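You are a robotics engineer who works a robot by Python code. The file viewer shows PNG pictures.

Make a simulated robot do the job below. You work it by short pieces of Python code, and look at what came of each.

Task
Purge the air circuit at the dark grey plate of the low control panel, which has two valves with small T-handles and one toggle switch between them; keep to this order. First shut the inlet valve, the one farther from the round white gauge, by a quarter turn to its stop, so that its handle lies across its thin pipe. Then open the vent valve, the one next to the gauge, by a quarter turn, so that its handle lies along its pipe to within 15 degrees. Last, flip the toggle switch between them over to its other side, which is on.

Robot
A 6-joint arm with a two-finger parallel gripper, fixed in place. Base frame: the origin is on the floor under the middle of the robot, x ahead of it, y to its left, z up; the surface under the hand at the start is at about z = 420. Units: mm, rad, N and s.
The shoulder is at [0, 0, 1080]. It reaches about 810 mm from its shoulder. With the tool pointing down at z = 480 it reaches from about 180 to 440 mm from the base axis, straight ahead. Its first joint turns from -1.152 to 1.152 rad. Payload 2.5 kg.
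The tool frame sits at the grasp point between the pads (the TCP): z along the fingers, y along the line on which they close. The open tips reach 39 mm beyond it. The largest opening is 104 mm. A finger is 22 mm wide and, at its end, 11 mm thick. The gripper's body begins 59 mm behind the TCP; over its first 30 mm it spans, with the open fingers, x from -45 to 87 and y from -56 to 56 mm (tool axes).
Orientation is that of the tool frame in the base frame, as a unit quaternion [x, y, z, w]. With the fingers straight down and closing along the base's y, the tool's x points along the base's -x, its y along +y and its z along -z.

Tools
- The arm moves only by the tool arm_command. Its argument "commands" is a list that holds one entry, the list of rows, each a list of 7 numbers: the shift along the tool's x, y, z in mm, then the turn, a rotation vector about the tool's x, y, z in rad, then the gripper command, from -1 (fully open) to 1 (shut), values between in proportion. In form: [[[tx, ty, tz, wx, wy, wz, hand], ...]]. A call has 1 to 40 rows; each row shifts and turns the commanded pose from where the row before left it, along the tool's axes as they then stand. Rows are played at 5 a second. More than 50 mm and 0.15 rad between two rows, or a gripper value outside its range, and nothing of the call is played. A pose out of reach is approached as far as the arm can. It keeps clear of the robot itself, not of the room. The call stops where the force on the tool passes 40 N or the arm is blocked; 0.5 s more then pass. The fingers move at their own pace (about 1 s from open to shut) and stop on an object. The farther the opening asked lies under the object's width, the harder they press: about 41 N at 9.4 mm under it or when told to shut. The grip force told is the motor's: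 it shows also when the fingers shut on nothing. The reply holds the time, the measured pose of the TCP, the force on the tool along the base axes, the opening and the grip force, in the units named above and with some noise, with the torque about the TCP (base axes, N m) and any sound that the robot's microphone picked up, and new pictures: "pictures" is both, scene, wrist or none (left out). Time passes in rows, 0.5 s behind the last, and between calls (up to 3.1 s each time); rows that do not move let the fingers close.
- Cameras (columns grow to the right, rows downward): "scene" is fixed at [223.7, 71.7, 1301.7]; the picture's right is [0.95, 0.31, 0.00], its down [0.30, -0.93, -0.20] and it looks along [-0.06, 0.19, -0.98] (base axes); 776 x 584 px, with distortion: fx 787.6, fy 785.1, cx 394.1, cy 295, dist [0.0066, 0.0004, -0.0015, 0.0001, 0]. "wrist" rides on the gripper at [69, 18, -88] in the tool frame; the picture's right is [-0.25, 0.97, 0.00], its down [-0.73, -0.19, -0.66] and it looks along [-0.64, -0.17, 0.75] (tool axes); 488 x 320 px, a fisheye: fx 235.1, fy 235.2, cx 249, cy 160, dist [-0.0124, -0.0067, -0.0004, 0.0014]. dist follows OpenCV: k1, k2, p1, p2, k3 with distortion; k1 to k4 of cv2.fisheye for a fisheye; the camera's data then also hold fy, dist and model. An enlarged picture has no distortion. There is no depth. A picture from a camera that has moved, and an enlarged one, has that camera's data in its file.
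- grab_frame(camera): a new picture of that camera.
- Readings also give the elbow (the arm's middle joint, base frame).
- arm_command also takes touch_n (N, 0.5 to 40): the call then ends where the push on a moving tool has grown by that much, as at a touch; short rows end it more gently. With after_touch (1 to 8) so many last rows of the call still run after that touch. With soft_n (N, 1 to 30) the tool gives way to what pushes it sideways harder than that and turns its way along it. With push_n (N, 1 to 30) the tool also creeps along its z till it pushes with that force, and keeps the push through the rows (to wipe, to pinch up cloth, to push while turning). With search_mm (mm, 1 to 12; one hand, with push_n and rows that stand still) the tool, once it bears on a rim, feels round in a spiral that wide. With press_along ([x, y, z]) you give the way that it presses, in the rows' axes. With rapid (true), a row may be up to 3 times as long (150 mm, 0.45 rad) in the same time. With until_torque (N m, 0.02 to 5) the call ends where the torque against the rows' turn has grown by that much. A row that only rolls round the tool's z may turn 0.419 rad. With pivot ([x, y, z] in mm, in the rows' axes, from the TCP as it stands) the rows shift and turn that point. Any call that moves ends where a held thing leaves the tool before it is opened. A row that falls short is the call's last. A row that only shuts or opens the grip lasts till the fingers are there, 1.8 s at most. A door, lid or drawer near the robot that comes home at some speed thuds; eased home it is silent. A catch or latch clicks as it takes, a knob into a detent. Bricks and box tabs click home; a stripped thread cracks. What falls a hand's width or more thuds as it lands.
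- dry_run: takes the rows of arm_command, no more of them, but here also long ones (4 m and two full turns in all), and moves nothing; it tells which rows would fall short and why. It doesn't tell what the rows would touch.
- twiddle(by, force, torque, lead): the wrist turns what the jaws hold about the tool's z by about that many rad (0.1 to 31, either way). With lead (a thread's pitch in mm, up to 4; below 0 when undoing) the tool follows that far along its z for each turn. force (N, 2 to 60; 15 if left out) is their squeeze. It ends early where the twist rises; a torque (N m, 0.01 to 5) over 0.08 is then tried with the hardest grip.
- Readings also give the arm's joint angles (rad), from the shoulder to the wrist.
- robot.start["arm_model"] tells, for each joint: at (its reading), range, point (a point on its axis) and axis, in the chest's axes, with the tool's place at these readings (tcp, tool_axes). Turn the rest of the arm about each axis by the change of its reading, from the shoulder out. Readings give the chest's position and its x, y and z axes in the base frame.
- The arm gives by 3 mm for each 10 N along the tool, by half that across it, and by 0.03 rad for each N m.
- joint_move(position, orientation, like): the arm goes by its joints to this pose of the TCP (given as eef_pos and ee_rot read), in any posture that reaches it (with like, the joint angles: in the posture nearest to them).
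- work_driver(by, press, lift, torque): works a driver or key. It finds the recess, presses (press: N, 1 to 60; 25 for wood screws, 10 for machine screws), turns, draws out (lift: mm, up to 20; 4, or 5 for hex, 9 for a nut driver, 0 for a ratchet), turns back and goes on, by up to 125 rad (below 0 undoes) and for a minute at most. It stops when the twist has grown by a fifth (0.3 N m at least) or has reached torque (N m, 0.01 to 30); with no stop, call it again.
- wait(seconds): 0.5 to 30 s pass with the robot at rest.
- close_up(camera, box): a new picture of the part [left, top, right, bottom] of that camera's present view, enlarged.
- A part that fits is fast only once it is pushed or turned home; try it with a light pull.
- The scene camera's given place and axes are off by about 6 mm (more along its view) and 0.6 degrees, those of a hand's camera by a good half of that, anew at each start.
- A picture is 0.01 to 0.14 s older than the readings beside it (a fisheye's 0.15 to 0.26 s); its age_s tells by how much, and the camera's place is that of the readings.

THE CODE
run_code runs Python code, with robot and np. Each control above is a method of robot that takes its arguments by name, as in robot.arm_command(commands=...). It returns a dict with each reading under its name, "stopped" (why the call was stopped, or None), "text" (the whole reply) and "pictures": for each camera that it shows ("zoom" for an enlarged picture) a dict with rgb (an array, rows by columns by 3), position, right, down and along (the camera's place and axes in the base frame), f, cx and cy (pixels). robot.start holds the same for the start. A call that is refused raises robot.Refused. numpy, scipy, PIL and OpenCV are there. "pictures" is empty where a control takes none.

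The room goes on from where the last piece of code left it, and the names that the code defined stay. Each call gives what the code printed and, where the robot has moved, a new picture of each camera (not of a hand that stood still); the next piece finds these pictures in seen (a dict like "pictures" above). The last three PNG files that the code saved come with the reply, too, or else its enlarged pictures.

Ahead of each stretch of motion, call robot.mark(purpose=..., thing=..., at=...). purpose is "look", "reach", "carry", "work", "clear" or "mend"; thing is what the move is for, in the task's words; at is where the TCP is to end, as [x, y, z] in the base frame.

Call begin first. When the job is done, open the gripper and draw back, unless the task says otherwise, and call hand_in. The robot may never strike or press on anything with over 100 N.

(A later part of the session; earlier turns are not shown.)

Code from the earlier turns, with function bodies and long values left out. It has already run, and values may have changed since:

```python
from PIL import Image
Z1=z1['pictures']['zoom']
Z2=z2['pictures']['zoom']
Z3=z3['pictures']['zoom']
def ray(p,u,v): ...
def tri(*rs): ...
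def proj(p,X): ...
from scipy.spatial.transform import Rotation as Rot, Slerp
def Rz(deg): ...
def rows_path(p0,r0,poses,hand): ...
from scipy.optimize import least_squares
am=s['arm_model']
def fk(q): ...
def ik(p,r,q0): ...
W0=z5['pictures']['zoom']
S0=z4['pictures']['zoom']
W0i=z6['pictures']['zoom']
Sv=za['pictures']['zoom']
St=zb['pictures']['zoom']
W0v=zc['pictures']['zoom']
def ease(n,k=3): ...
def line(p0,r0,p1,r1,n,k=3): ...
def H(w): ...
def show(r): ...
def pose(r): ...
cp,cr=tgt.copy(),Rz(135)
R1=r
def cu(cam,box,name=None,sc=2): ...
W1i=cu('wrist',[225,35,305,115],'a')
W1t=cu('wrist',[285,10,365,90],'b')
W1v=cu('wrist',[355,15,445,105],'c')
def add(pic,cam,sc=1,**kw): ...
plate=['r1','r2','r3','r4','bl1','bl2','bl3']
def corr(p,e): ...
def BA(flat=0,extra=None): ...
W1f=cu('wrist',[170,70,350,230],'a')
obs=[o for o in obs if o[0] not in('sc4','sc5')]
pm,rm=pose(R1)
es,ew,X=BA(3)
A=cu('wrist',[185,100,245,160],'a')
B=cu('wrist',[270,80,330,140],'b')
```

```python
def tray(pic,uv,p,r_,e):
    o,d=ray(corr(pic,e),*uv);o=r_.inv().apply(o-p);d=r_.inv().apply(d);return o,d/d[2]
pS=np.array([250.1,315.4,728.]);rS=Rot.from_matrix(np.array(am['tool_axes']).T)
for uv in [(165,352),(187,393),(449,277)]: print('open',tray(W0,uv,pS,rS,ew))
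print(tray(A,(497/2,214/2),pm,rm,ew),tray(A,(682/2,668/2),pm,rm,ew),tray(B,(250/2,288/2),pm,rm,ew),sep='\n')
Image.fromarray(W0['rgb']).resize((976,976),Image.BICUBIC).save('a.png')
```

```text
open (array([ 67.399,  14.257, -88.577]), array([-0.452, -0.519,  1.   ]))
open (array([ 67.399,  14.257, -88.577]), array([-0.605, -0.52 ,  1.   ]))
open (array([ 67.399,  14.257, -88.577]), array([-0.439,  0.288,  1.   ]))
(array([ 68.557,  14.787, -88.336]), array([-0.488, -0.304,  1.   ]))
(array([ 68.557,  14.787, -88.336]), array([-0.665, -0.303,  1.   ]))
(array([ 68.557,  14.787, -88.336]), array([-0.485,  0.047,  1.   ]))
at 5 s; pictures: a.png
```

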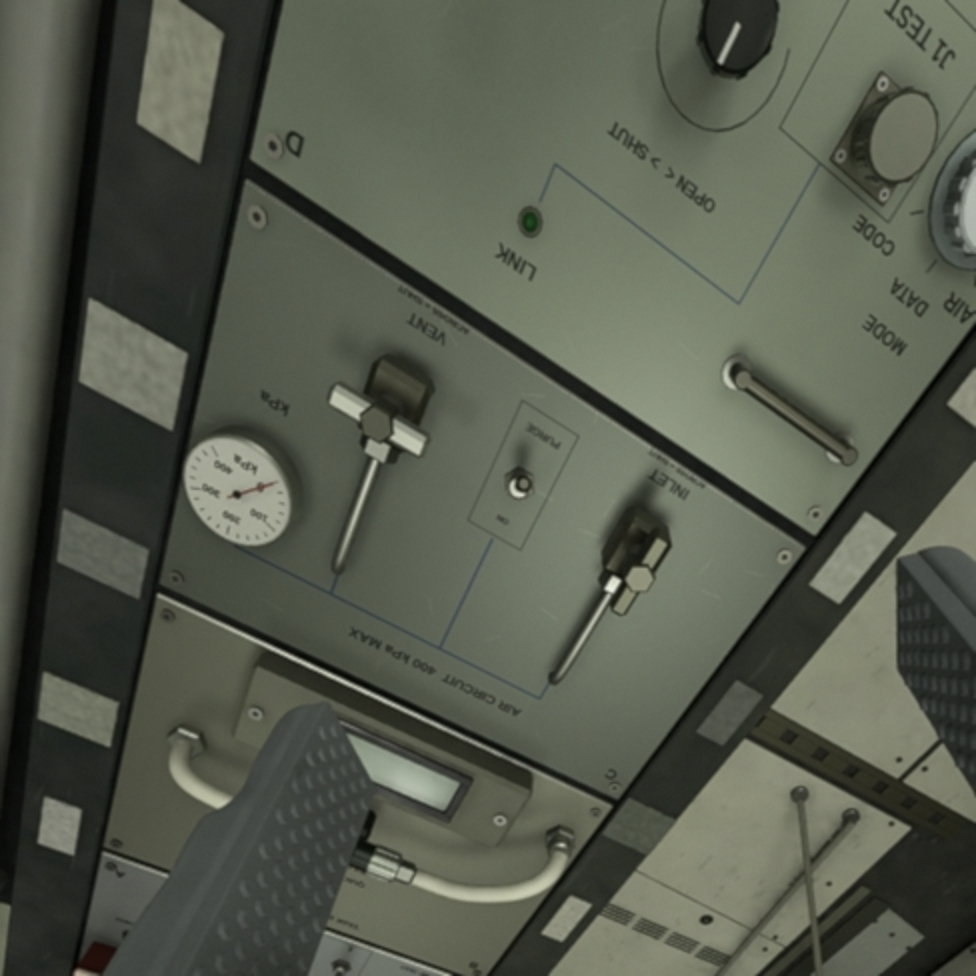

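```python
q=np.array(R1['joint angles'])
for z in (490,485,480,477,474,470,465):
    q,c=ik(np.array([317.7,316.6,z]),Rz(135),q)
    d=robot.dry_run(commands=[rows_path(cp,cr,[((317.7,316.6,510),Rz(135)),((317.7,316.6,z),Rz(135)),((317.7,316.6,z),Rz(45))],0)])
    print(z,q,d['text'])
for nm,xy in(('vent',(228.8,226.6)),('tog',(270,275))):
  for z in (480,470,460,455):
    q,c=ik(np.array([*xy,z]),Rz(135),q);print(nm,z,q)
```

```text
490 [-0.784  2.     0.     0.613 -0.157  0.613 -1.73 ] every row is in reach
485 [-0.784  2.031 -0.     0.558 -0.164  0.641 -1.737] every row is in reach
480 [-0.784  2.066 -0.     0.493 -0.174  0.675 -1.746] every row is in reach
477 [-0.784  2.091  0.     0.447 -0.181  0.701 -1.753] every row is in reach
474 [-0.784  2.121  0.     0.39  -0.19   0.733 -1.762] would fall short: row 2, 3 (row 2: joint 2 at its end (1 is at the shoulder); short by 4.0 mm and 0.0 rad; no clear posture reaches the last pose from here; it does with the tool turned by [0.367, -0.367, 0.0] rad about the base axes)
470 [-0.784  2.181  0.     0.265 -0.211  0.808 -1.783] would fall short: row 2, 3 (row 2: joint 2 at its end (1 is at the shoulder); short by 7.0 mm and 0.0 rad; no clear posture reaches the last pose from here; it does with the tool turned by [0.367, -0.367, 0.0] rad about the base axes)
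465 [-0.784  2.225  0.     0.184 -0.222  0.848 -1.795] would fall short: row 2, 3 (row 2: joint 2 at its end (1 is at the shoulder); short by 12.0 mm and 0.0 rad; no clear posture reaches the last pose from here; it does with the tool turned by [0.367, -0.367, 0.0] rad about the base axes)
vent 480 [-0.781  1.861 -0.     1.332  0.015 -0.059 -1.561]
vent 470 [-0.781  1.894  0.     1.283  0.01  -0.041 -1.565]
vent 460 [-0.781  1.928 -0.     1.232  0.005 -0.021 -1.57 ]
vent 455 [-0.781  1.946  0.     1.205  0.001 -0.01  -1.572]
tog 480 [-0.795  1.901  0.     1.035 -0.06   0.238 -1.621]
tog 470 [-0.795  1.94   0.     0.974 -0.066  0.263 -1.628]
tog 460 [-0.795  1.982 -0.     0.908 -0.073  0.291 -1.635]
tog 455 [-0.795  2.003 -0.     0.873 -0.077  0.307 -1.639]
at 5 s; pictures: scene, wrist
```

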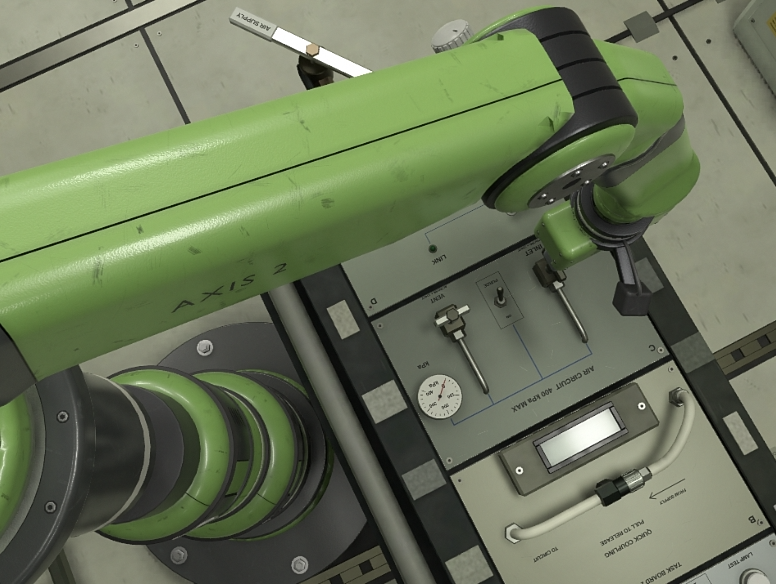

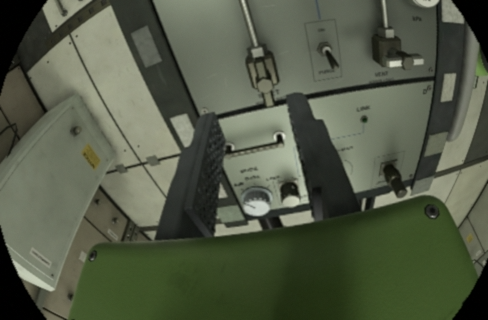

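```python
def go(poses,hand,**kw):
    global cp,cr
    r=robot.arm_command(commands=[rows_path(cp,cr,poses,hand)],**kw)
    cp,cr=np.array(poses[-1][0],float),poses[-1][1]
    show(r);return r
tgt=np.array([317.4,316.8,480.])
robot.mark(purpose='reach',thing='inlet valve handle',at=tgt.tolist())
n=8;e=ease(n,2)
poses=[(np.r_[cp[:2]+(tgt[:2]-cp[:2])*min(1,t*1.8),cp[2]+(tgt[2]-cp[2])*t],Rz(135)) for t in e]
R2=go(poses,H(26))
W2i=cu('wrist',[200,70,310,180],'a')
W2t=cu('wrist',[310,45,390,125],'b')
```

```text
clock: 6.5
eef_pos: [318.4, 317.6, 482.1]
ee_rot: [0.924, -0.383, 0.001, 0.001]
ft_force: [0.0, -1.2, 0.6]
moment: [-0.01, -0.01, -0.02]
opening: 26.4
finger_force: 0.0
joint angles: [-0.784, 2.053, 0.0, 0.513, -0.173, 0.667, -1.745]
elbow: [195.8, 195.5, 902.6]
joints allow a turn about the tool's z of: [4.712, -1.222]
chest position: [-0.7, 0.6, 1080.0]
chest axes: [[1.0, 0.0, 0.0], [0.0, 1.0, 0.0], [0.0, 0.0, 1.0]]
at 7 s; pictures: scene, wrist, a.png, b.png
```

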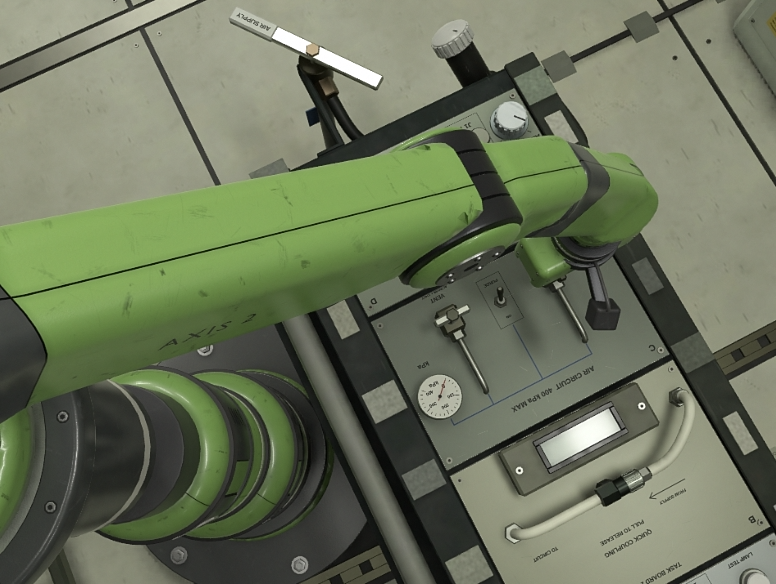

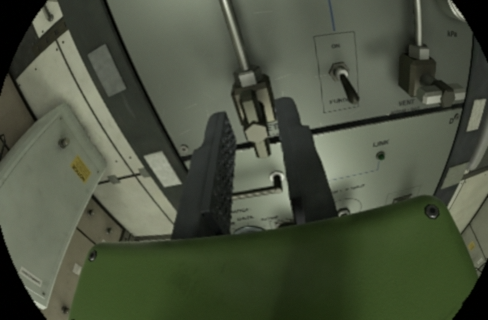

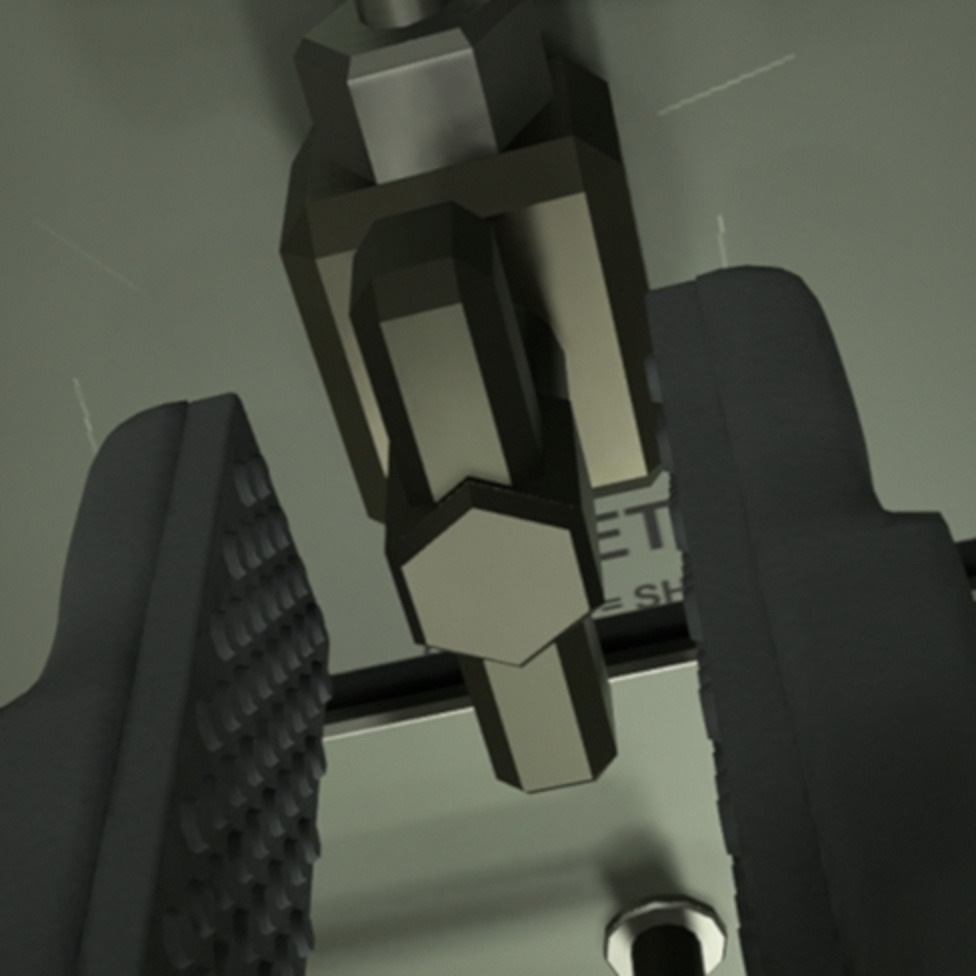

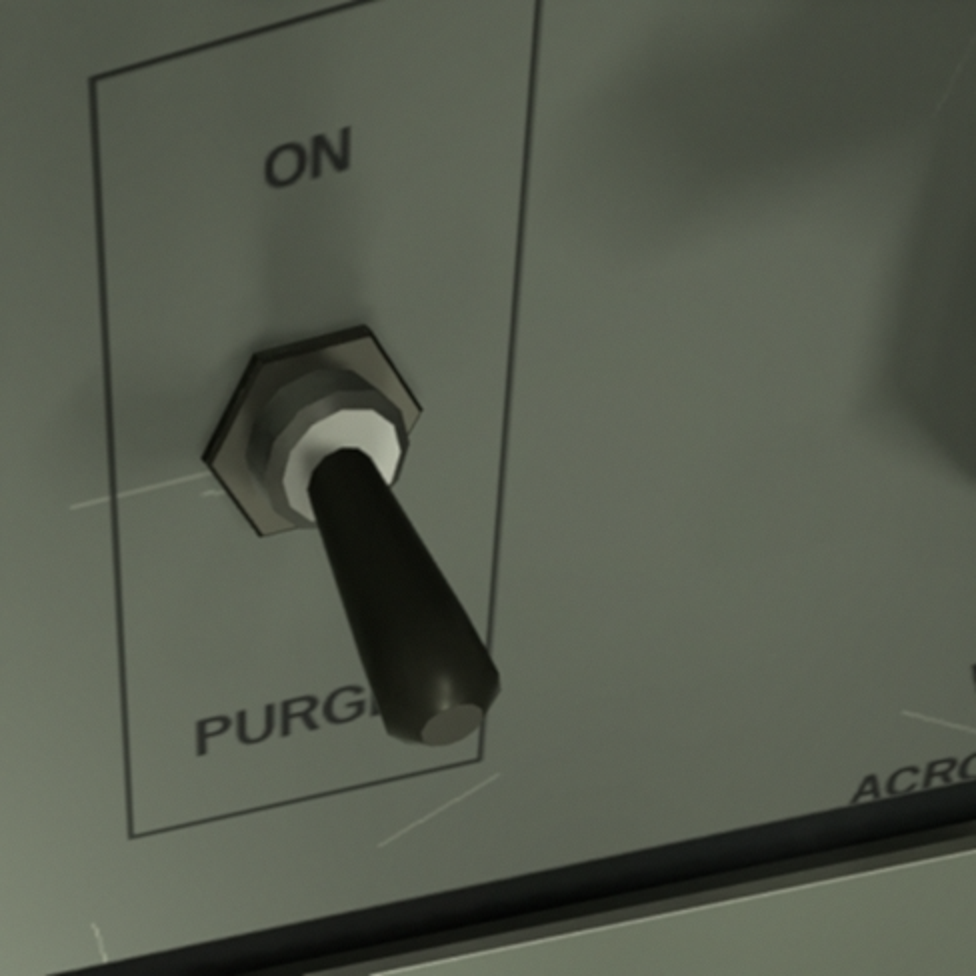

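```python
add(W2i,'w',2,inlet=(496,587),ia=(560,785),ib=(422,313),b1=(584,193),b2=(646,475))
add(W2t,'w',2,tog=(451,724),r1=(131,837),r2=(481,760),r4=(92,78),tb=(342,464))
es,ew,X=BA(3)
pm,rm=pose(R2)
print('hub in tool',rm.inv().apply(X['inlet']-pm))
for uv in [(235,393),(328,640),(647,291),(496,587)]: print(tray(W2i,(uv[0]/2,uv[1]/2),pm,rm,ew))
print(fk(R2['joint angles'])[0],fk(R1['joint angles'])[0])
```

```text
cost 181.95103821067602 es [-20.589  16.496   9.763   0.016   0.017   0.002] ew [-3.259 -0.613 -6.512 -0.019 -0.008  0.008] [0.447 1.55  1.781 0.001 0.002 0.003]
b1 [321.089 299.206 448.537] [0.251 0.234 2.387]
b2 [304.653 316.044 448.963] [0.221 0.224 2.371]
bl1 [392.458 241.542 427.607] [0.548 0.524 2.388]
bl2 [347.72  198.189 427.702] [0.597 0.486 2.388]
bl3 [300.236 246.534 427.436] [0.36  0.238 2.376]
ia [306.187 328.418 473.566] [0.215 0.24  2.345]
ib [332.893 301.268 473.745] [0.261 0.269 2.367]
inlet [319.796 314.545 475.57 ] [0.213 0.193 2.341]
led [188.47  303.129 429.771] [0.355 0.525 2.845]
r1 [267.249 300.563 427.735] [0.22  0.198 2.363]
r2 [246.6   280.216 427.414] [0.279 0.252 2.364]
r3 [288.683 237.781 427.24 ] [0.383 0.249 2.375]
r4 [309.287 258.435 427.607] [0.329 0.235 2.37 ]
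sc2 [158.729 199.519 427.497] [0.607 0.571 2.441]
sc3 [142.141 216.153 428.114] [0.653 0.611 2.462]
screw [346.626 385.489 430.971] [0.367 0.511 2.545]
tb [279.272 267.751 434.143] [0.304 0.227 2.367]
tog [272.483 274.209 456.533] [0.269 0.228 2.344]
va [217.812 213.472 472.677] [0.461 0.399 2.363]
vb [244.368 240.211 471.79 ] [0.37  0.312 2.365]
vent [231.01  226.658 473.597] [0.415 0.355 2.362]
hub in tool [3.13  1.164 6.539]
(array([ 74.533,  16.487, -94.194]), array([-0.536, -0.266,  1.   ]))
(array([ 74.533,  16.487, -94.194]), array([-0.724, -0.268,  1.   ]))
(array([ 74.533,  16.487, -94.194]), array([-0.535, -0.021,  1.   ]))
(array([ 74.533,  16.487, -94.194]), array([-0.711, -0.152,  1.   ]))
[318.612 317.498 482.7  ] [325.717 321.247 546.542]
at 7 s; pictures: none, as the robot has not moved
```

```python
g=robot.grab_frame(camera='wrist');print(g['text'])
W3i=cu('wrist',[200,70,310,180],'a')
W3t=cu('wrist',[310,45,390,125],'b')
for z in (W2i,W2t,seen['wrist'],W3i,W3t): print({k:v for k,v in z.items() if k!='rgb'})
```

```text
taken
{'position': array([354.1, 255.9, 572. ]), 'right': array([-0.862, -0.507, -0.001]), 'down': array([-0.383,  0.649,  0.657]), 'along': array([-0.333,  0.567, -0.753]), 'f': 968.4, 'cx': 216.2, 'cy': 401.8, 'age_s': 0.162}
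{'position': array([354.1, 255.9, 572. ]), 'right': array([-0.862, -0.507, -0.001]), 'down': array([-0.383,  0.649,  0.657]), 'along': array([-0.333,  0.567, -0.753]), 'f': 973.8, 'cx': -261.2, 'cy': 623.8, 'age_s': 0.162}
{'position': array([354.1, 255.9, 572. ]), 'right': array([-0.862, -0.507, -0.001]), 'down': array([-0.383,  0.649,  0.657]), 'along': array([-0.333,  0.567, -0.753]), 'f': 235.1, 'cx': 249.0, 'cy': 160.0, 'fy': 235.2, 'dist': array([-0.012, -0.007, -0.   ,  0.001]), 'model': 'fisheye', 'age_s': 0.162}
{'position': array([354.1, 255.9, 572. ]), 'right': array([-0.862, -0.507, -0.001]), 'down': array([-0.383,  0.649,  0.657]), 'along': array([-0.333,  0.567, -0.753]), 'f': 968.4, 'cx': 216.2, 'cy': 401.8, 'age_s': 0.162}
{'position': array([354.1, 255.9, 572. ]), 'right': array([-0.862, -0.507, -0.001]), 'down': array([-0.383,  0.649,  0.657]), 'along': array([-0.333,  0.567, -0.753]), 'f': 973.8, 'cx': -261.2, 'cy': 623.8, 'age_s': 0.162}
at 7 s; pictures: a.png, b.png
```

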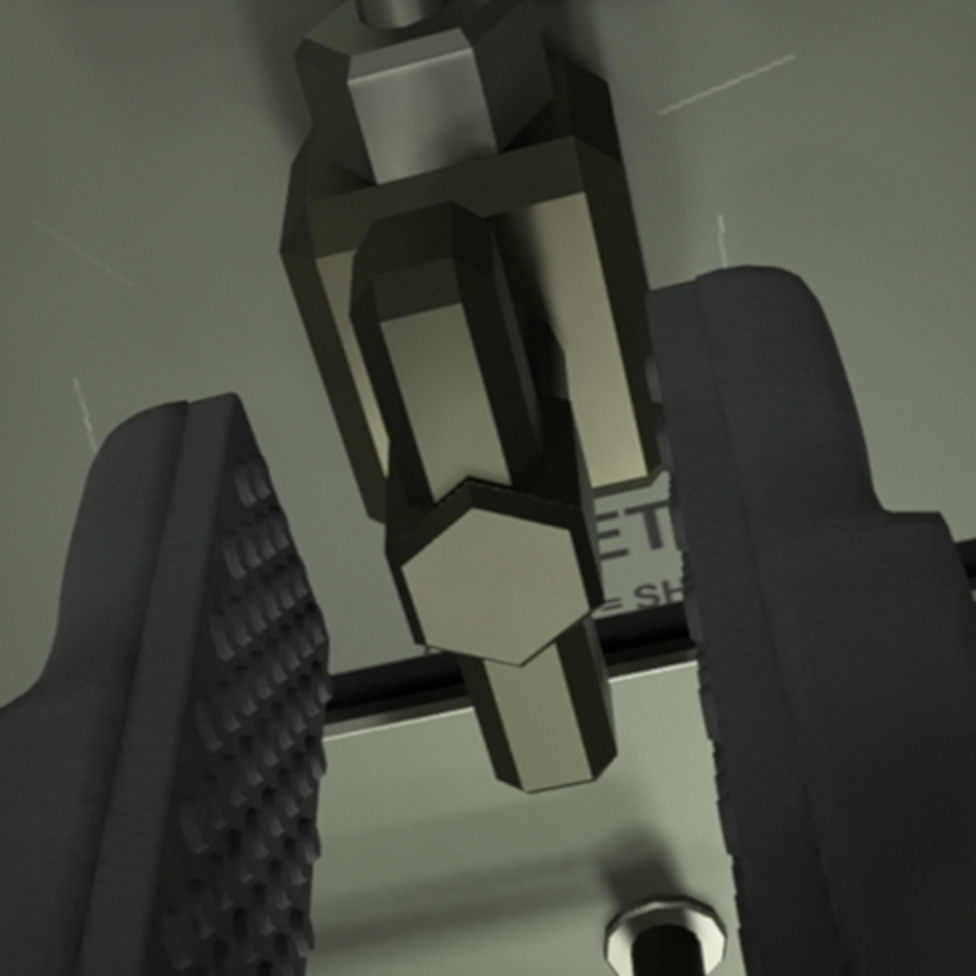

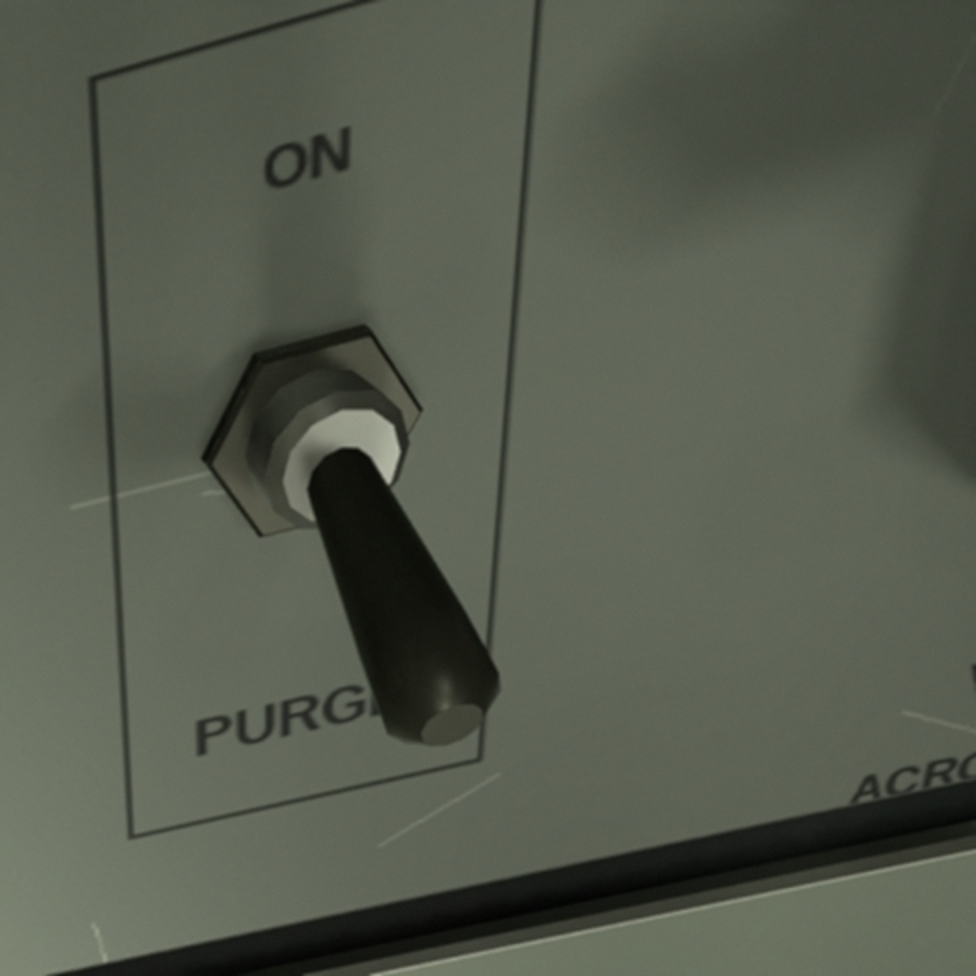

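```python
def BA2(flat=3,sp=.7,sr=.003,verbose=True):
    names=sorted({o[0] for o in obs})
    keys=sorted({tuple(o[1]['position']) for o in obs if o[2]=='w'});K=len(keys)
    X0=np.array([tri(*[ray(o[1],o[3],o[4]) for o in obs if o[0]==n])[0] for n in names])
    def f(x):
        es,ew=x[:6],x[6:12];ep=x[12:12+6*K].reshape(K,6);X=dict(zip(names,x[12+6*K:].reshape(-1,3)));res=[];cache={}
        for n,p,c,u,v in obs:
            if id(p) not in cache: cache[id(p)]=corr(p,es if c=='s' else ew+ep[keys.index(tuple(p['position']))])
            res+=list((proj(cache[id(p)],X[n])-[u,v]))
        res+=list(es/np.array([4,4,8,.007,.007,.007]))+list(ew/np.array([2,2,3,.004,.004,.004]))+list((ep/np.array([sp]*3+[sr]*3)).ravel())
        zz=np.array([X[n][2] for n in plate]);res+=list((zz-zz.mean())*flat)
        res.append((X['inlet'][2]-X['vent'][2])*flat)
        return np.array(res)
    o=least_squares(f,np.r_[np.zeros(12+6*K),X0.ravel()],x_scale='jac')
    sd=np.sqrt(np.diag(np.linalg.inv(o.jac.T@o.jac)))
    ep=dict(zip(keys,o.x[12:12+6*K].reshape(K,6)))
    print('cost',o.cost,'es',o.x[:6],'ew',o.x[6:12]);print(*[(np.array(k),v) for k,v in ep.items()],sep='\n')
    X=dict(zip(names,o.x[12+6*K:].reshape(-1,3)))
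    for i,n in enumerate(names): print(n,X[n],sd[12+6*K+3*i:15+6*K+3*i])
    return o.x[:6],o.x[6:12],ep,X
es,ew,ep,X=BA2()
print('hub in tool',rm.inv().apply(X['inlet']-pm))
for uv in [(235,393),(328,640),(647,291),(496,587)]: print(tray(W2i,(uv[0]/2,uv[1]/2),pm,rm,ew))
print(rm.inv().apply(X['inlet']-corr(W2i,ew+ep[tuple(W2i['position'])])['position']))
```

```text
cost 35.0950550384211 es [-8.13   1.745  6.102 -0.002 -0.002 -0.005] ew [-3.061  1.144  0.883  0.005 -0.001  0.001]
(array([181.7, 333.2, 816.9]), array([-0.092, -0.056,  0.139,  0.003, -0.001, -0.002]))
(array([354.1, 255.9, 572. ]), array([-0.237, -0.904, -0.383,  0.001,  0.002,  0.001]))
(array([362.3, 259.3, 634.7]), array([-0.046,  1.1  ,  0.293, -0.001, -0.002,  0.002]))
b1 [318.291 301.828 438.248] [0.776 0.773 2.699]
b2 [301.482 318.693 438.817] [0.76  0.763 2.683]
bl1 [390.673 243.798 417.287] [1.045 0.986 2.739]
bl2 [346.156 199.648 417.4  ] [1.    1.042 2.739]
bl3 [297.577 247.655 417.453] [0.817 0.856 2.722]
ia [303.041 331.411 464.683] [0.742 0.747 2.597]
ib [330.282 304.335 465.052] [0.77  0.767 2.612]
inlet [316.96  317.322 467.342] [0.743 0.722 2.571]
led [184.107 303.605 421.207] [0.882 0.932 3.243]
r1 [263.692 302.01  417.4  ] [0.766 0.783 2.723]
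r2 [242.968 281.105 417.47 ] [0.791 0.819 2.722]
r3 [285.954 238.647 417.484] [0.822 0.876 2.718]
r4 [306.656 259.536 417.329] [0.807 0.831 2.721]
sc2 [155.178 198.861 419.331] [1.07  1.13  2.813]
sc3 [138.052 215.538 419.268] [1.125 1.123 2.85 ]
screw [343.34  388.961 419.208] [0.898 0.948 2.925]
tb [276.26  268.795 424.921] [0.781 0.811 2.693]
tog [269.481 275.676 448.28 ] [0.746 0.784 2.615]
va [215.202 214.316 466.181] [0.84  0.945 2.599]
vb [241.653 241.466 465.045] [0.776 0.853 2.598]
vent [228.375 227.73  467.191] [0.804 0.896 2.577]
hub in tool [-0.86   1.2   14.757]
(array([ 68.485,  15.124, -89.794]), array([-0.507, -0.251,  1.   ]))
(array([ 68.485,  15.124, -89.794]), array([-0.69, -0.25,  1.  ]))
(array([ 68.485,  15.124, -89.794]), array([-0.504, -0.01 ,  1.   ]))
(array([ 68.485,  15.124, -89.794]), array([-0.677, -0.137,  1.   ]))
[-70.307 -13.927 104.243]
at 7 s; pictures: none, as the robot has not moved
```

```python
off=np.array([.8,.3,1.6])
G=np.array([317.0,317.3,460.])
def leanR(az,deg): # tool z leans toward azimuth az
    a=np.radians(az);return Rot.from_rotvec(np.radians(deg)*np.array([np.sin(a),-np.cos(a),0]))
def inlet_pose(turn,L,d=13):
    r_=Rot.from_euler('z',-turn,degrees=True)*leanR(92,L)*Rz(135)
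    return G-r_.apply([0,0,d]),r_
for L in (3,4,5,6):
    q=np.array(R2['joint angles']);out=[]
    for t in (0,45,90,96):
        p_,r_=inlet_pose(t,L);q,c=ik(p_,r_,q);out.append(round(q[1],3))
    ps=[(inlet_pose(t,L)[0]-off,inlet_pose(t,L)[1]) for t in (0,45,90,96)]
    print(L,out,ps[0][0],ps[0][1].apply([0,0,1]),robot.dry_run(commands=[rows_path(cp,cr,ps,0)])['text'])
```

```text
3 [np.float64(2.075), np.float64(2.056), np.float64(2.072), np.float64(2.077)] [316.224 316.32  471.382] [-0.002  0.052 -0.999] every row is in reach
4 [np.float64(2.063), np.float64(2.04), np.float64(2.059), np.float64(2.065)] [316.232 316.094 471.368] [-0.002  0.07  -0.998] every row is in reach
5 [np.float64(2.053), np.float64(2.027), np.float64(2.049), np.float64(2.055)] [316.24  315.868 471.351] [-0.003  0.087 -0.996] every row is in reach
6 [np.float64(2.044), np.float64(2.016), np.float64(2.04), np.float64(2.047)] [316.247 315.642 471.329] [-0.004  0.104 -0.995] every row is in reach
at 7 s; pictures: scene, wrist
```

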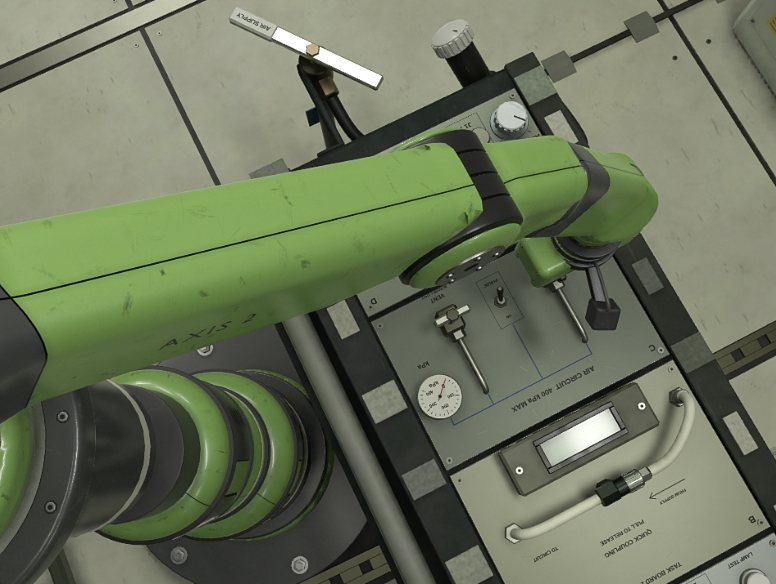

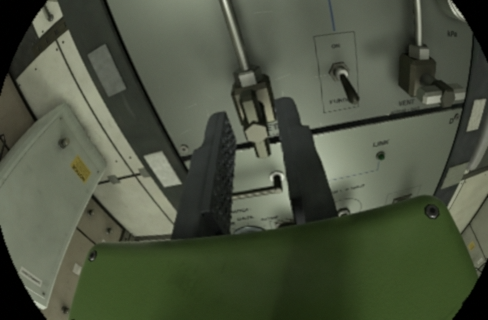

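```python
L=5
pg,rg=inlet_pose(0,L);pg=pg-off
robot.mark(purpose='reach',thing='inlet valve handle',at=(pg+off).tolist())
poses=line(cp,cr,pg,rg,3,1)+[(pg,rg)]
R3=go(poses,[H(26)]*3+[1])
W3i=cu('wrist',[200,80,310,190],'a')
```

```text
clock: 8.2
eef_pos: [317.6, 315.8, 473.3]
ee_rot: [0.923, -0.383, -0.019, -0.037]
ft_force: [2.9, 0.0, 0.1]
moment: [-0.21, 0.32, -0.09]
opening: 15.6
finger_force: 40.8
joint angles: [-0.752, 2.061, 0.0, 0.559, 0.005, 0.55, -1.871]
elbow: [205.1, 189.7, 900.7]
joints allow a turn about the tool's z of: [4.887, -1.047]
chest position: [-0.6, 0.6, 1080.0]
chest axes: [[1.0, 0.0, -0.0001], [0.0, 1.0, 0.0], [0.0001, 0.0, 1.0]]
at 8 s; pictures: scene, wrist, a.png
```

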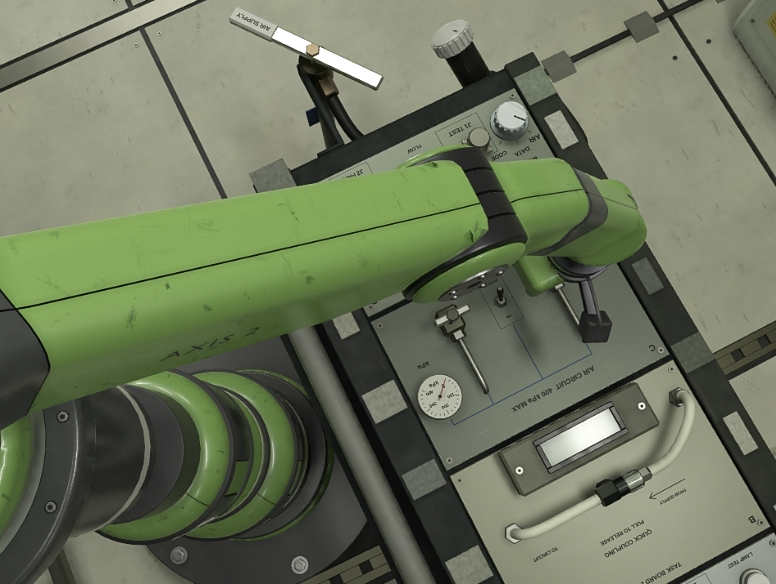

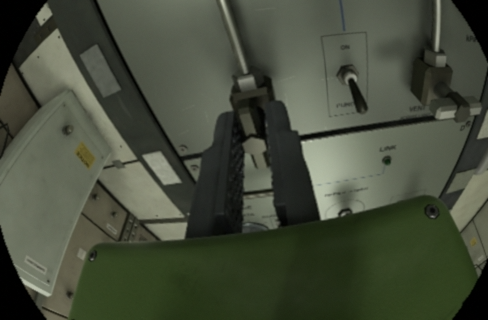

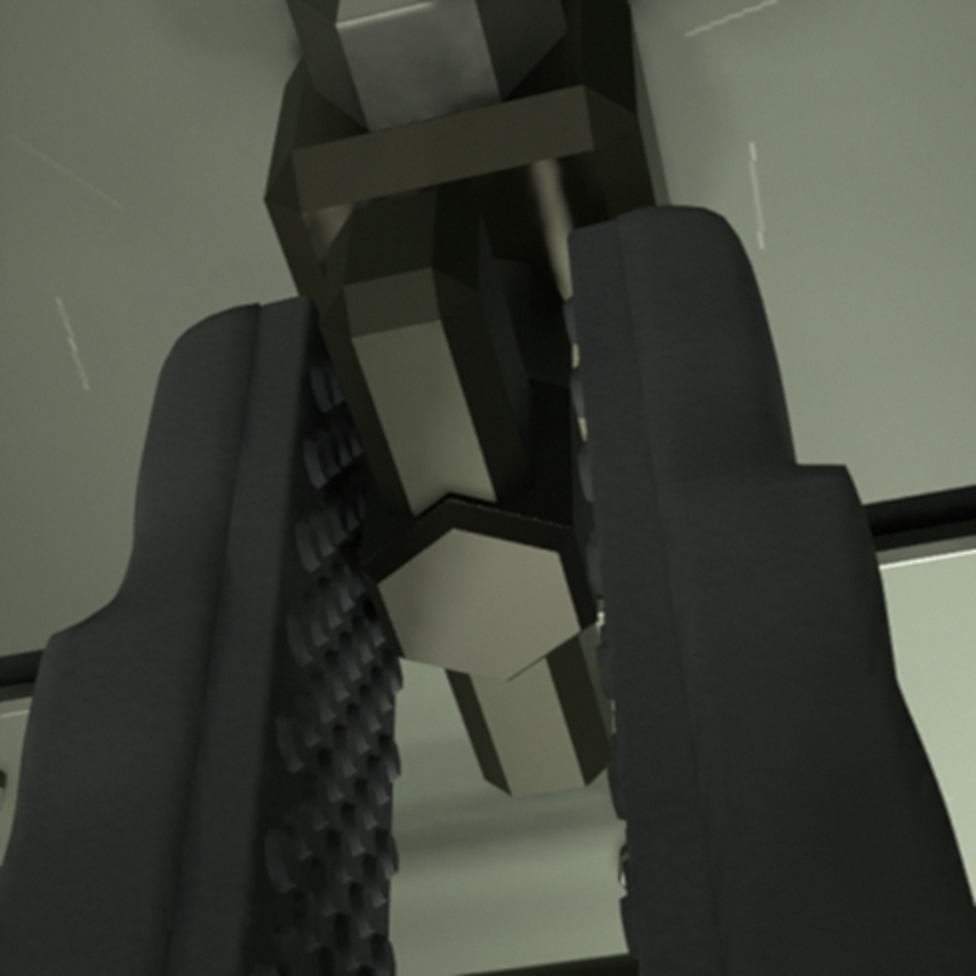

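```python
def yaw(r):
    x=Rot.from_quat(r['ee_rot']).apply([-1,0,0]);return np.degrees(np.arctan2(x[1],x[0]))
angs=[2,5,10,16,23,30,37,44,51,58,65,72,78,83,87,90,92]
poses=[(inlet_pose(t,L)[0]-off,inlet_pose(t,L)[1]) for t in angs]
robot.mark(purpose='work',thing='inlet valve handle',at=(poses[-1][0]+off).tolist())
R4=go(poses,1,until_torque=0.7)
print(R4['stopped'],yaw(R4))
W4i=cu('wrist',[190,60,320,190],'a')
```

```text
clock: 11.9
eef_pos: [316.1, 316.5, 471.2]
ee_rot: [-0.37, 0.928, -0.008, 0.036]
ft_force: [4.6, -1.2, 0.0]
moment: [0.16, 0.52, 0.27]
opening: 15.6
finger_force: 40.6
joint angles: [-0.808, 2.053, 0.0, 0.581, -0.239, 0.524, 0.009]
elbow: [192.6, 199.5, 903.0]
joints allow a turn about the tool's z of: [2.967, -2.967]
chest position: [-0.6, 0.6, 1080.0]
chest axes: [[1.0, 0.0, -0.0001], [0.0, 1.0, 0.0], [0.0001, 0.0, 1.0]]
None 43.54771366277055
at 12 s; pictures: scene, wrist, a.png
```

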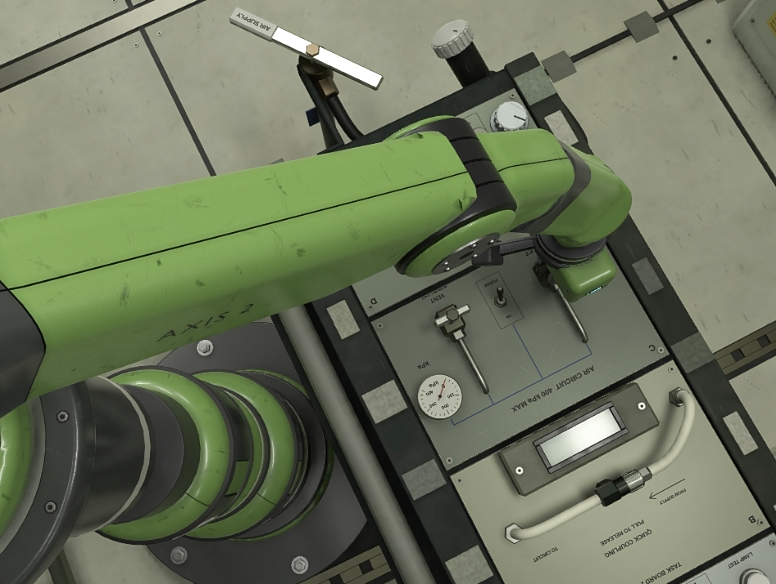

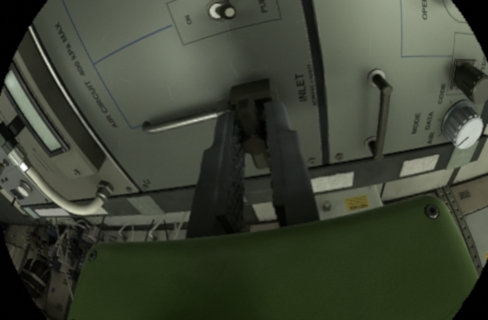

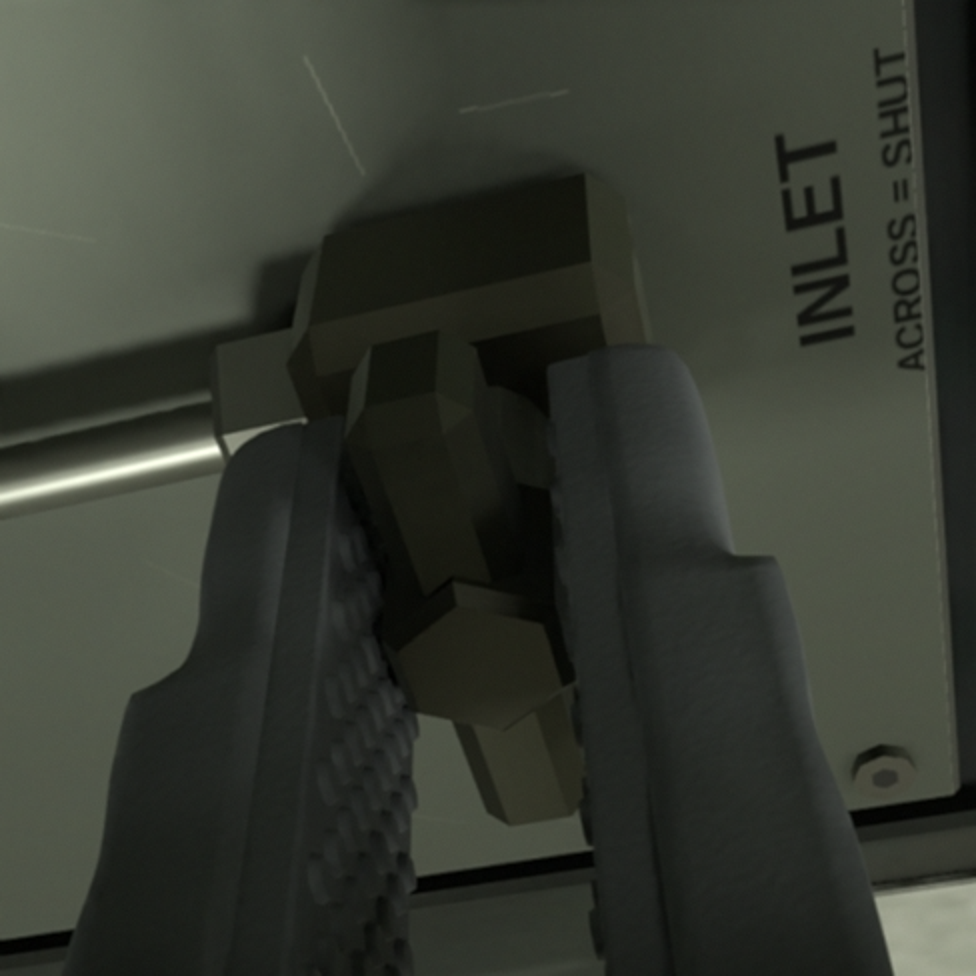

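```python
def bright(z,name,g=.5,lo=10,hi=110):
    a=np.clip((z['rgb'].astype(float)-lo)/(hi-lo),0,1)**g
    Image.fromarray((a*255).astype('uint8')).resize((z['rgb'].shape[1]*2,z['rgb'].shape[0]*2),Image.BICUBIC).save(name+'.png')
bright(W4i,'a',.8,15,80)
import cv2
def rect(pic,e,c,z,half=35,sc=12):
    q=corr(pic,e);t=(np.arange(2*half*sc)/sc-half)
    U=np.array([1,1,0])/2**.5;V=np.array([1,-1,0])/2**.5
    Pp=np.array([c[0],c[1],z])+t[None,:,None]*U+t[:,None,None]*V-q['position']
    d=Pp@q['along'];mx=q['cx']+q['f']*(Pp@q['right'])/d;my=q['cy']+q['f']*(Pp@q['down'])/d
    return cv2.remap(pic['rgb'],mx.astype('f4'),my.astype('f4'),cv2.INTER_CUBIC)
im=rect(W4i,ew,G,464.9);im=(np.clip((im-15.)/65,0,1)**.8*255).astype('uint8')
cv2.line(im,(0,420),(840,420),(255,0,0),1);cv2.line(im,(420,0),(420,840),(255,0,0),1)
Image.fromarray(im).save('b.png')
```

```text
at 12 s; pictures: a.png, b.png
```

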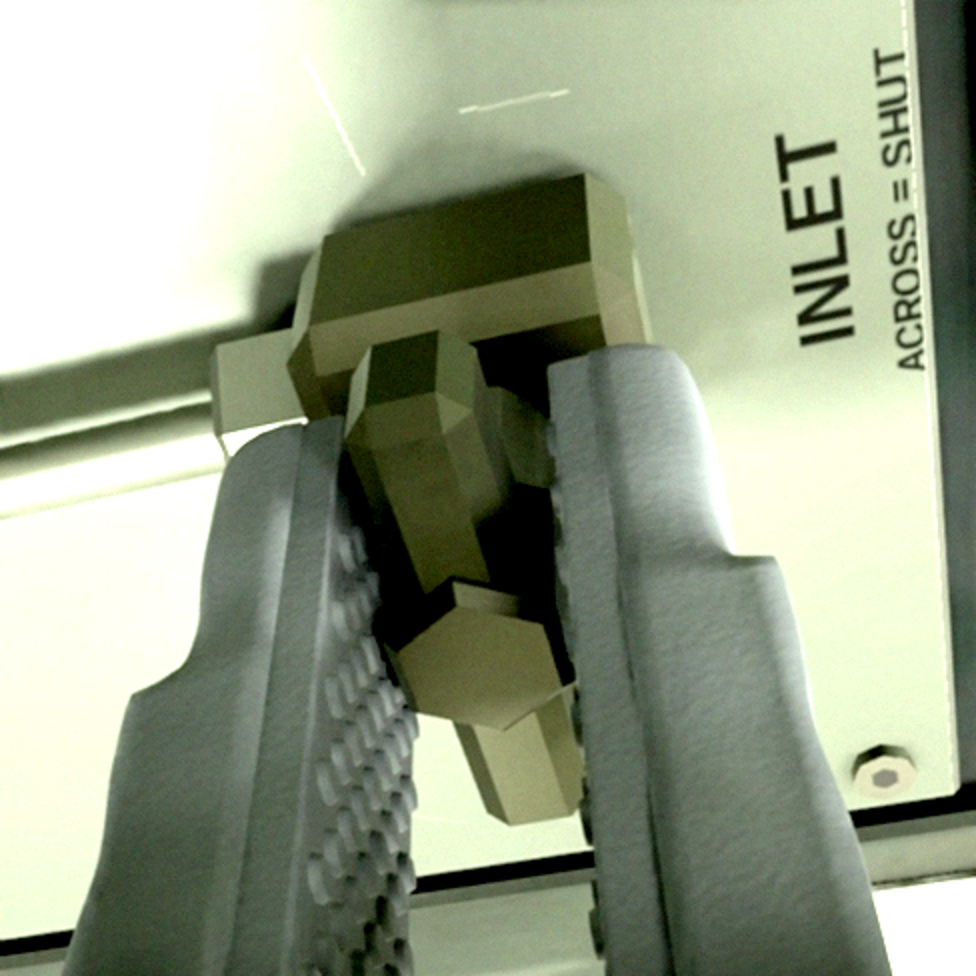

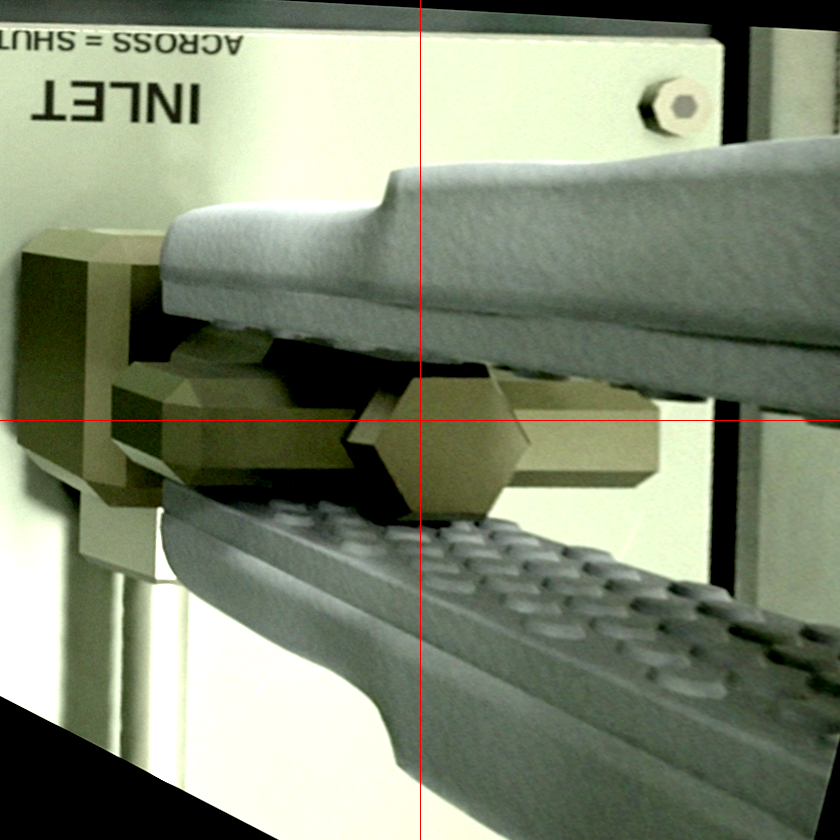

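```python
poses=[(inlet_pose(t,L)[0]-off,inlet_pose(t,L)[1]) for t in (93.5,95)]
robot.mark(purpose='work',thing='inlet valve handle',at=(poses[-1][0]+off).tolist())
R5=go(poses,1,until_torque=0.3)
print(R5['stopped'],yaw(R5))
W5i=cu('wrist',[190,60,320,190])
def rsave(pic,c,z,name,lo=15,hi=80,**k):
    im=rect(pic,ew,c,z,**k);im=(np.clip((im-float(lo))/(hi-lo),0,1)**.8*255).astype('uint8');n=im.shape[0]
    cv2.line(im,(0,n//2),(n,n//2),(255,0,0),1);cv2.line(im,(n//2,0),(n//2,n),(255,0,0),1)
    Image.fromarray(im).save(name+'.png')
rsave(W5i,G,464.9,'a')
```

```text
clock: 12.5
eef_pos: [316.3, 316.7, 471.2]
ee_rot: [-0.346, 0.937, -0.01, 0.036]
ft_force: [1.7, -2.2, -1.2]
moment: [0.31, 0.58, 0.25]
opening: 15.6
finger_force: 40.9
joint angles: [-0.81, 2.056, 0.0, 0.572, -0.246, 0.534, 0.061]
elbow: [193.1, 202.8, 903.8]
joints allow a turn about the tool's z of: [2.793, -3.142]
chest position: [-0.7, 0.6, 1080.0]
chest axes: [[1.0, 0.0, 0.0], [0.0, 1.0, 0.0], [0.0, 0.0, 1.0]]
None 40.61080432510561
at 12 s; pictures: scene, wrist, a.png
```

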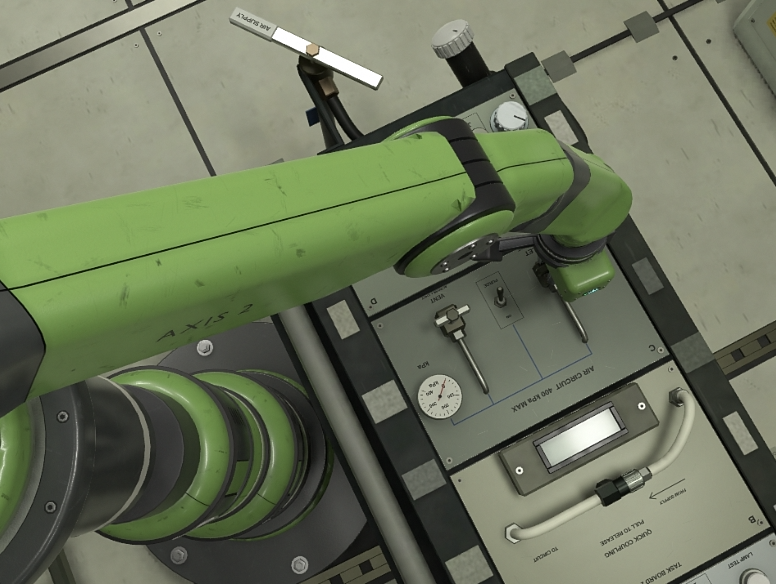

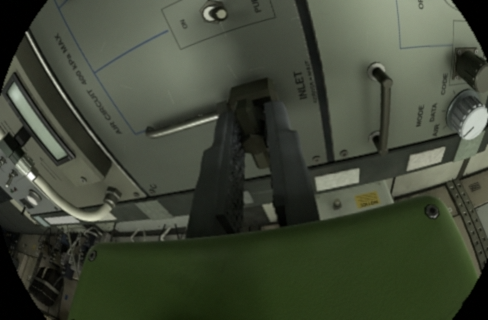

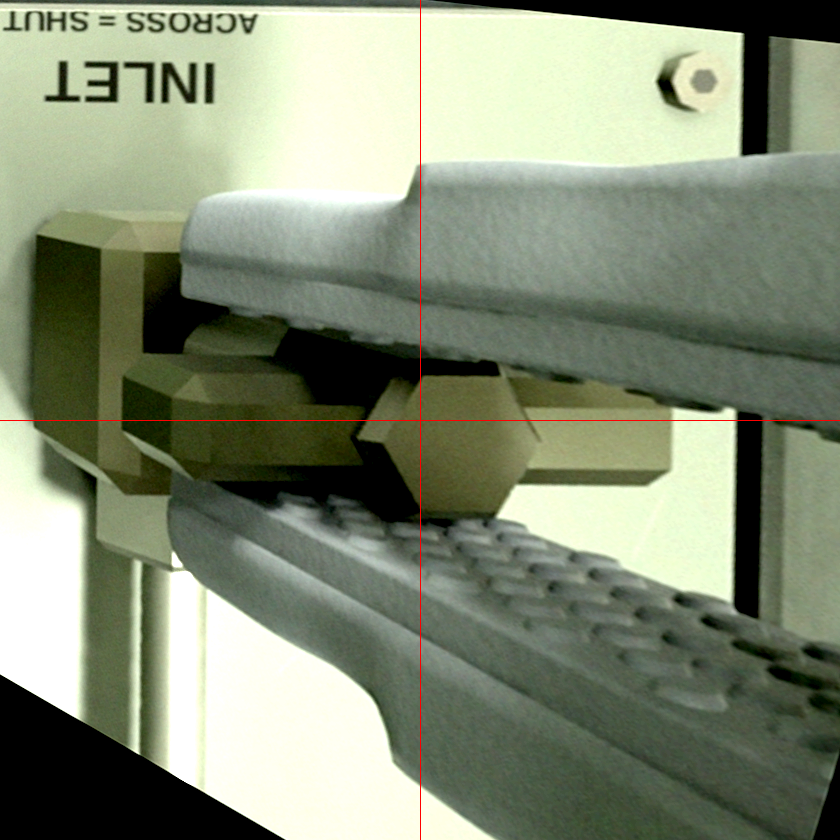

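```python
add(W4i,'w',2,inlet=(480,667),screw=(884,777),ib=(411,443),ia=(542,820),b2=(603,315),b1=(316,375))
es,ew,ep,X=BA2()
Gv=X['vent'].copy();print(Gv)
for R_ in (R3,R4,R5):
    p_,r_=pose(R_);print(p_+r_.apply([0,0,13]),R_['ft_force'])
print(cp,pose(R5)[0]-cp,(pose(R5)[1]*cr.inv()).as_rotvec())
print(robot.dry_run(commands=[rows_path(cp,cr,[((315,315,515),Rz(42)),((229,227,515),Rz(45)),((229,227,471),Rz(45)),((229,227,471),Rz(90)),((229,227,471),Rz(140))],0)])['text'])
```

```text
cost 3468.659146741464 es [25.614 25.533 -9.015  0.027 -0.044  0.005] ew [ 3.51   1.528 -5.282 -0.005 -0.027 -0.011]
(array([181.7, 333.2, 816.9]), array([-0.094,  1.374,  1.602,  0.016,  0.009,  0.004]))
(array([247.2, 280.7, 555.5]), array([ 1.421, -5.037,  0.877, -0.027, -0.009, -0.03 ]))
(array([354.1, 255.9, 572. ]), array([ 0.052,  2.367, -2.728,  0.013, -0.016,  0.013]))
(array([362.3, 259.3, 634.7]), array([-0.95 ,  1.483, -0.039, -0.005,  0.002,  0.007]))
b1 [316.952 301.564 439.72 ] [0.594 0.59  2.534]
b2 [299.719 319.385 439.658] [0.574 0.582 2.544]
bl1 [387.998 242.113 417.367] [0.861 0.819 2.605]
bl2 [343.353 197.931 417.524] [0.848 0.873 2.605]
bl3 [294.841 247.033 417.321] [0.66  0.692 2.591]
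ia [307.137 322.46  485.356] [0.566 0.544 2.426]
ib [325.173 313.453 437.556] [0.602 0.593 2.546]
inlet [315.222 317.814 468.656] [0.574 0.556 2.458]
led [180.53  304.182 426.725] [0.749 0.825 3.015]
r1 [260.862 302.802 417.473] [0.609 0.635 2.59 ]
r2 [239.663 281.704 417.605] [0.645 0.679 2.589]
r3 [283.073 238.008 417.402] [0.672 0.716 2.588]
r4 [304.229 258.418 417.191] [0.643 0.667 2.589]
sc2 [150.619 198.664 418.033] [0.953 1.015 2.684]
sc3 [132.962 215.931 417.674] [1.019 1.023 2.725]
screw [342.253 388.123 422.905] [0.701 0.741 2.651]
tb [273.439 268.356 425.542] [0.629 0.657 2.572]
tog [267.318 274.909 451.351] [0.6  0.63 2.5 ]
va [213.132 213.412 467.733] [0.734 0.812 2.495]
vb [239.946 240.656 466.784] [0.656 0.714 2.497]
vent [226.542 226.851 468.737] [0.693 0.76  2.469]
[226.542 226.851 468.737]
[317.513 316.877 460.345] [2.9, 0.0, 0.1]
[317.046 316.653 458.235] [4.6, -1.2, 0.0]
[317.268 316.78  458.236] [1.7, -2.2, -1.2]
[315.069 317.059 471.351] [ 1.231 -0.359 -0.151] [0.01  0.013 0.01 ]
every row is in reach
at 12 s; pictures: scene, wrist
```

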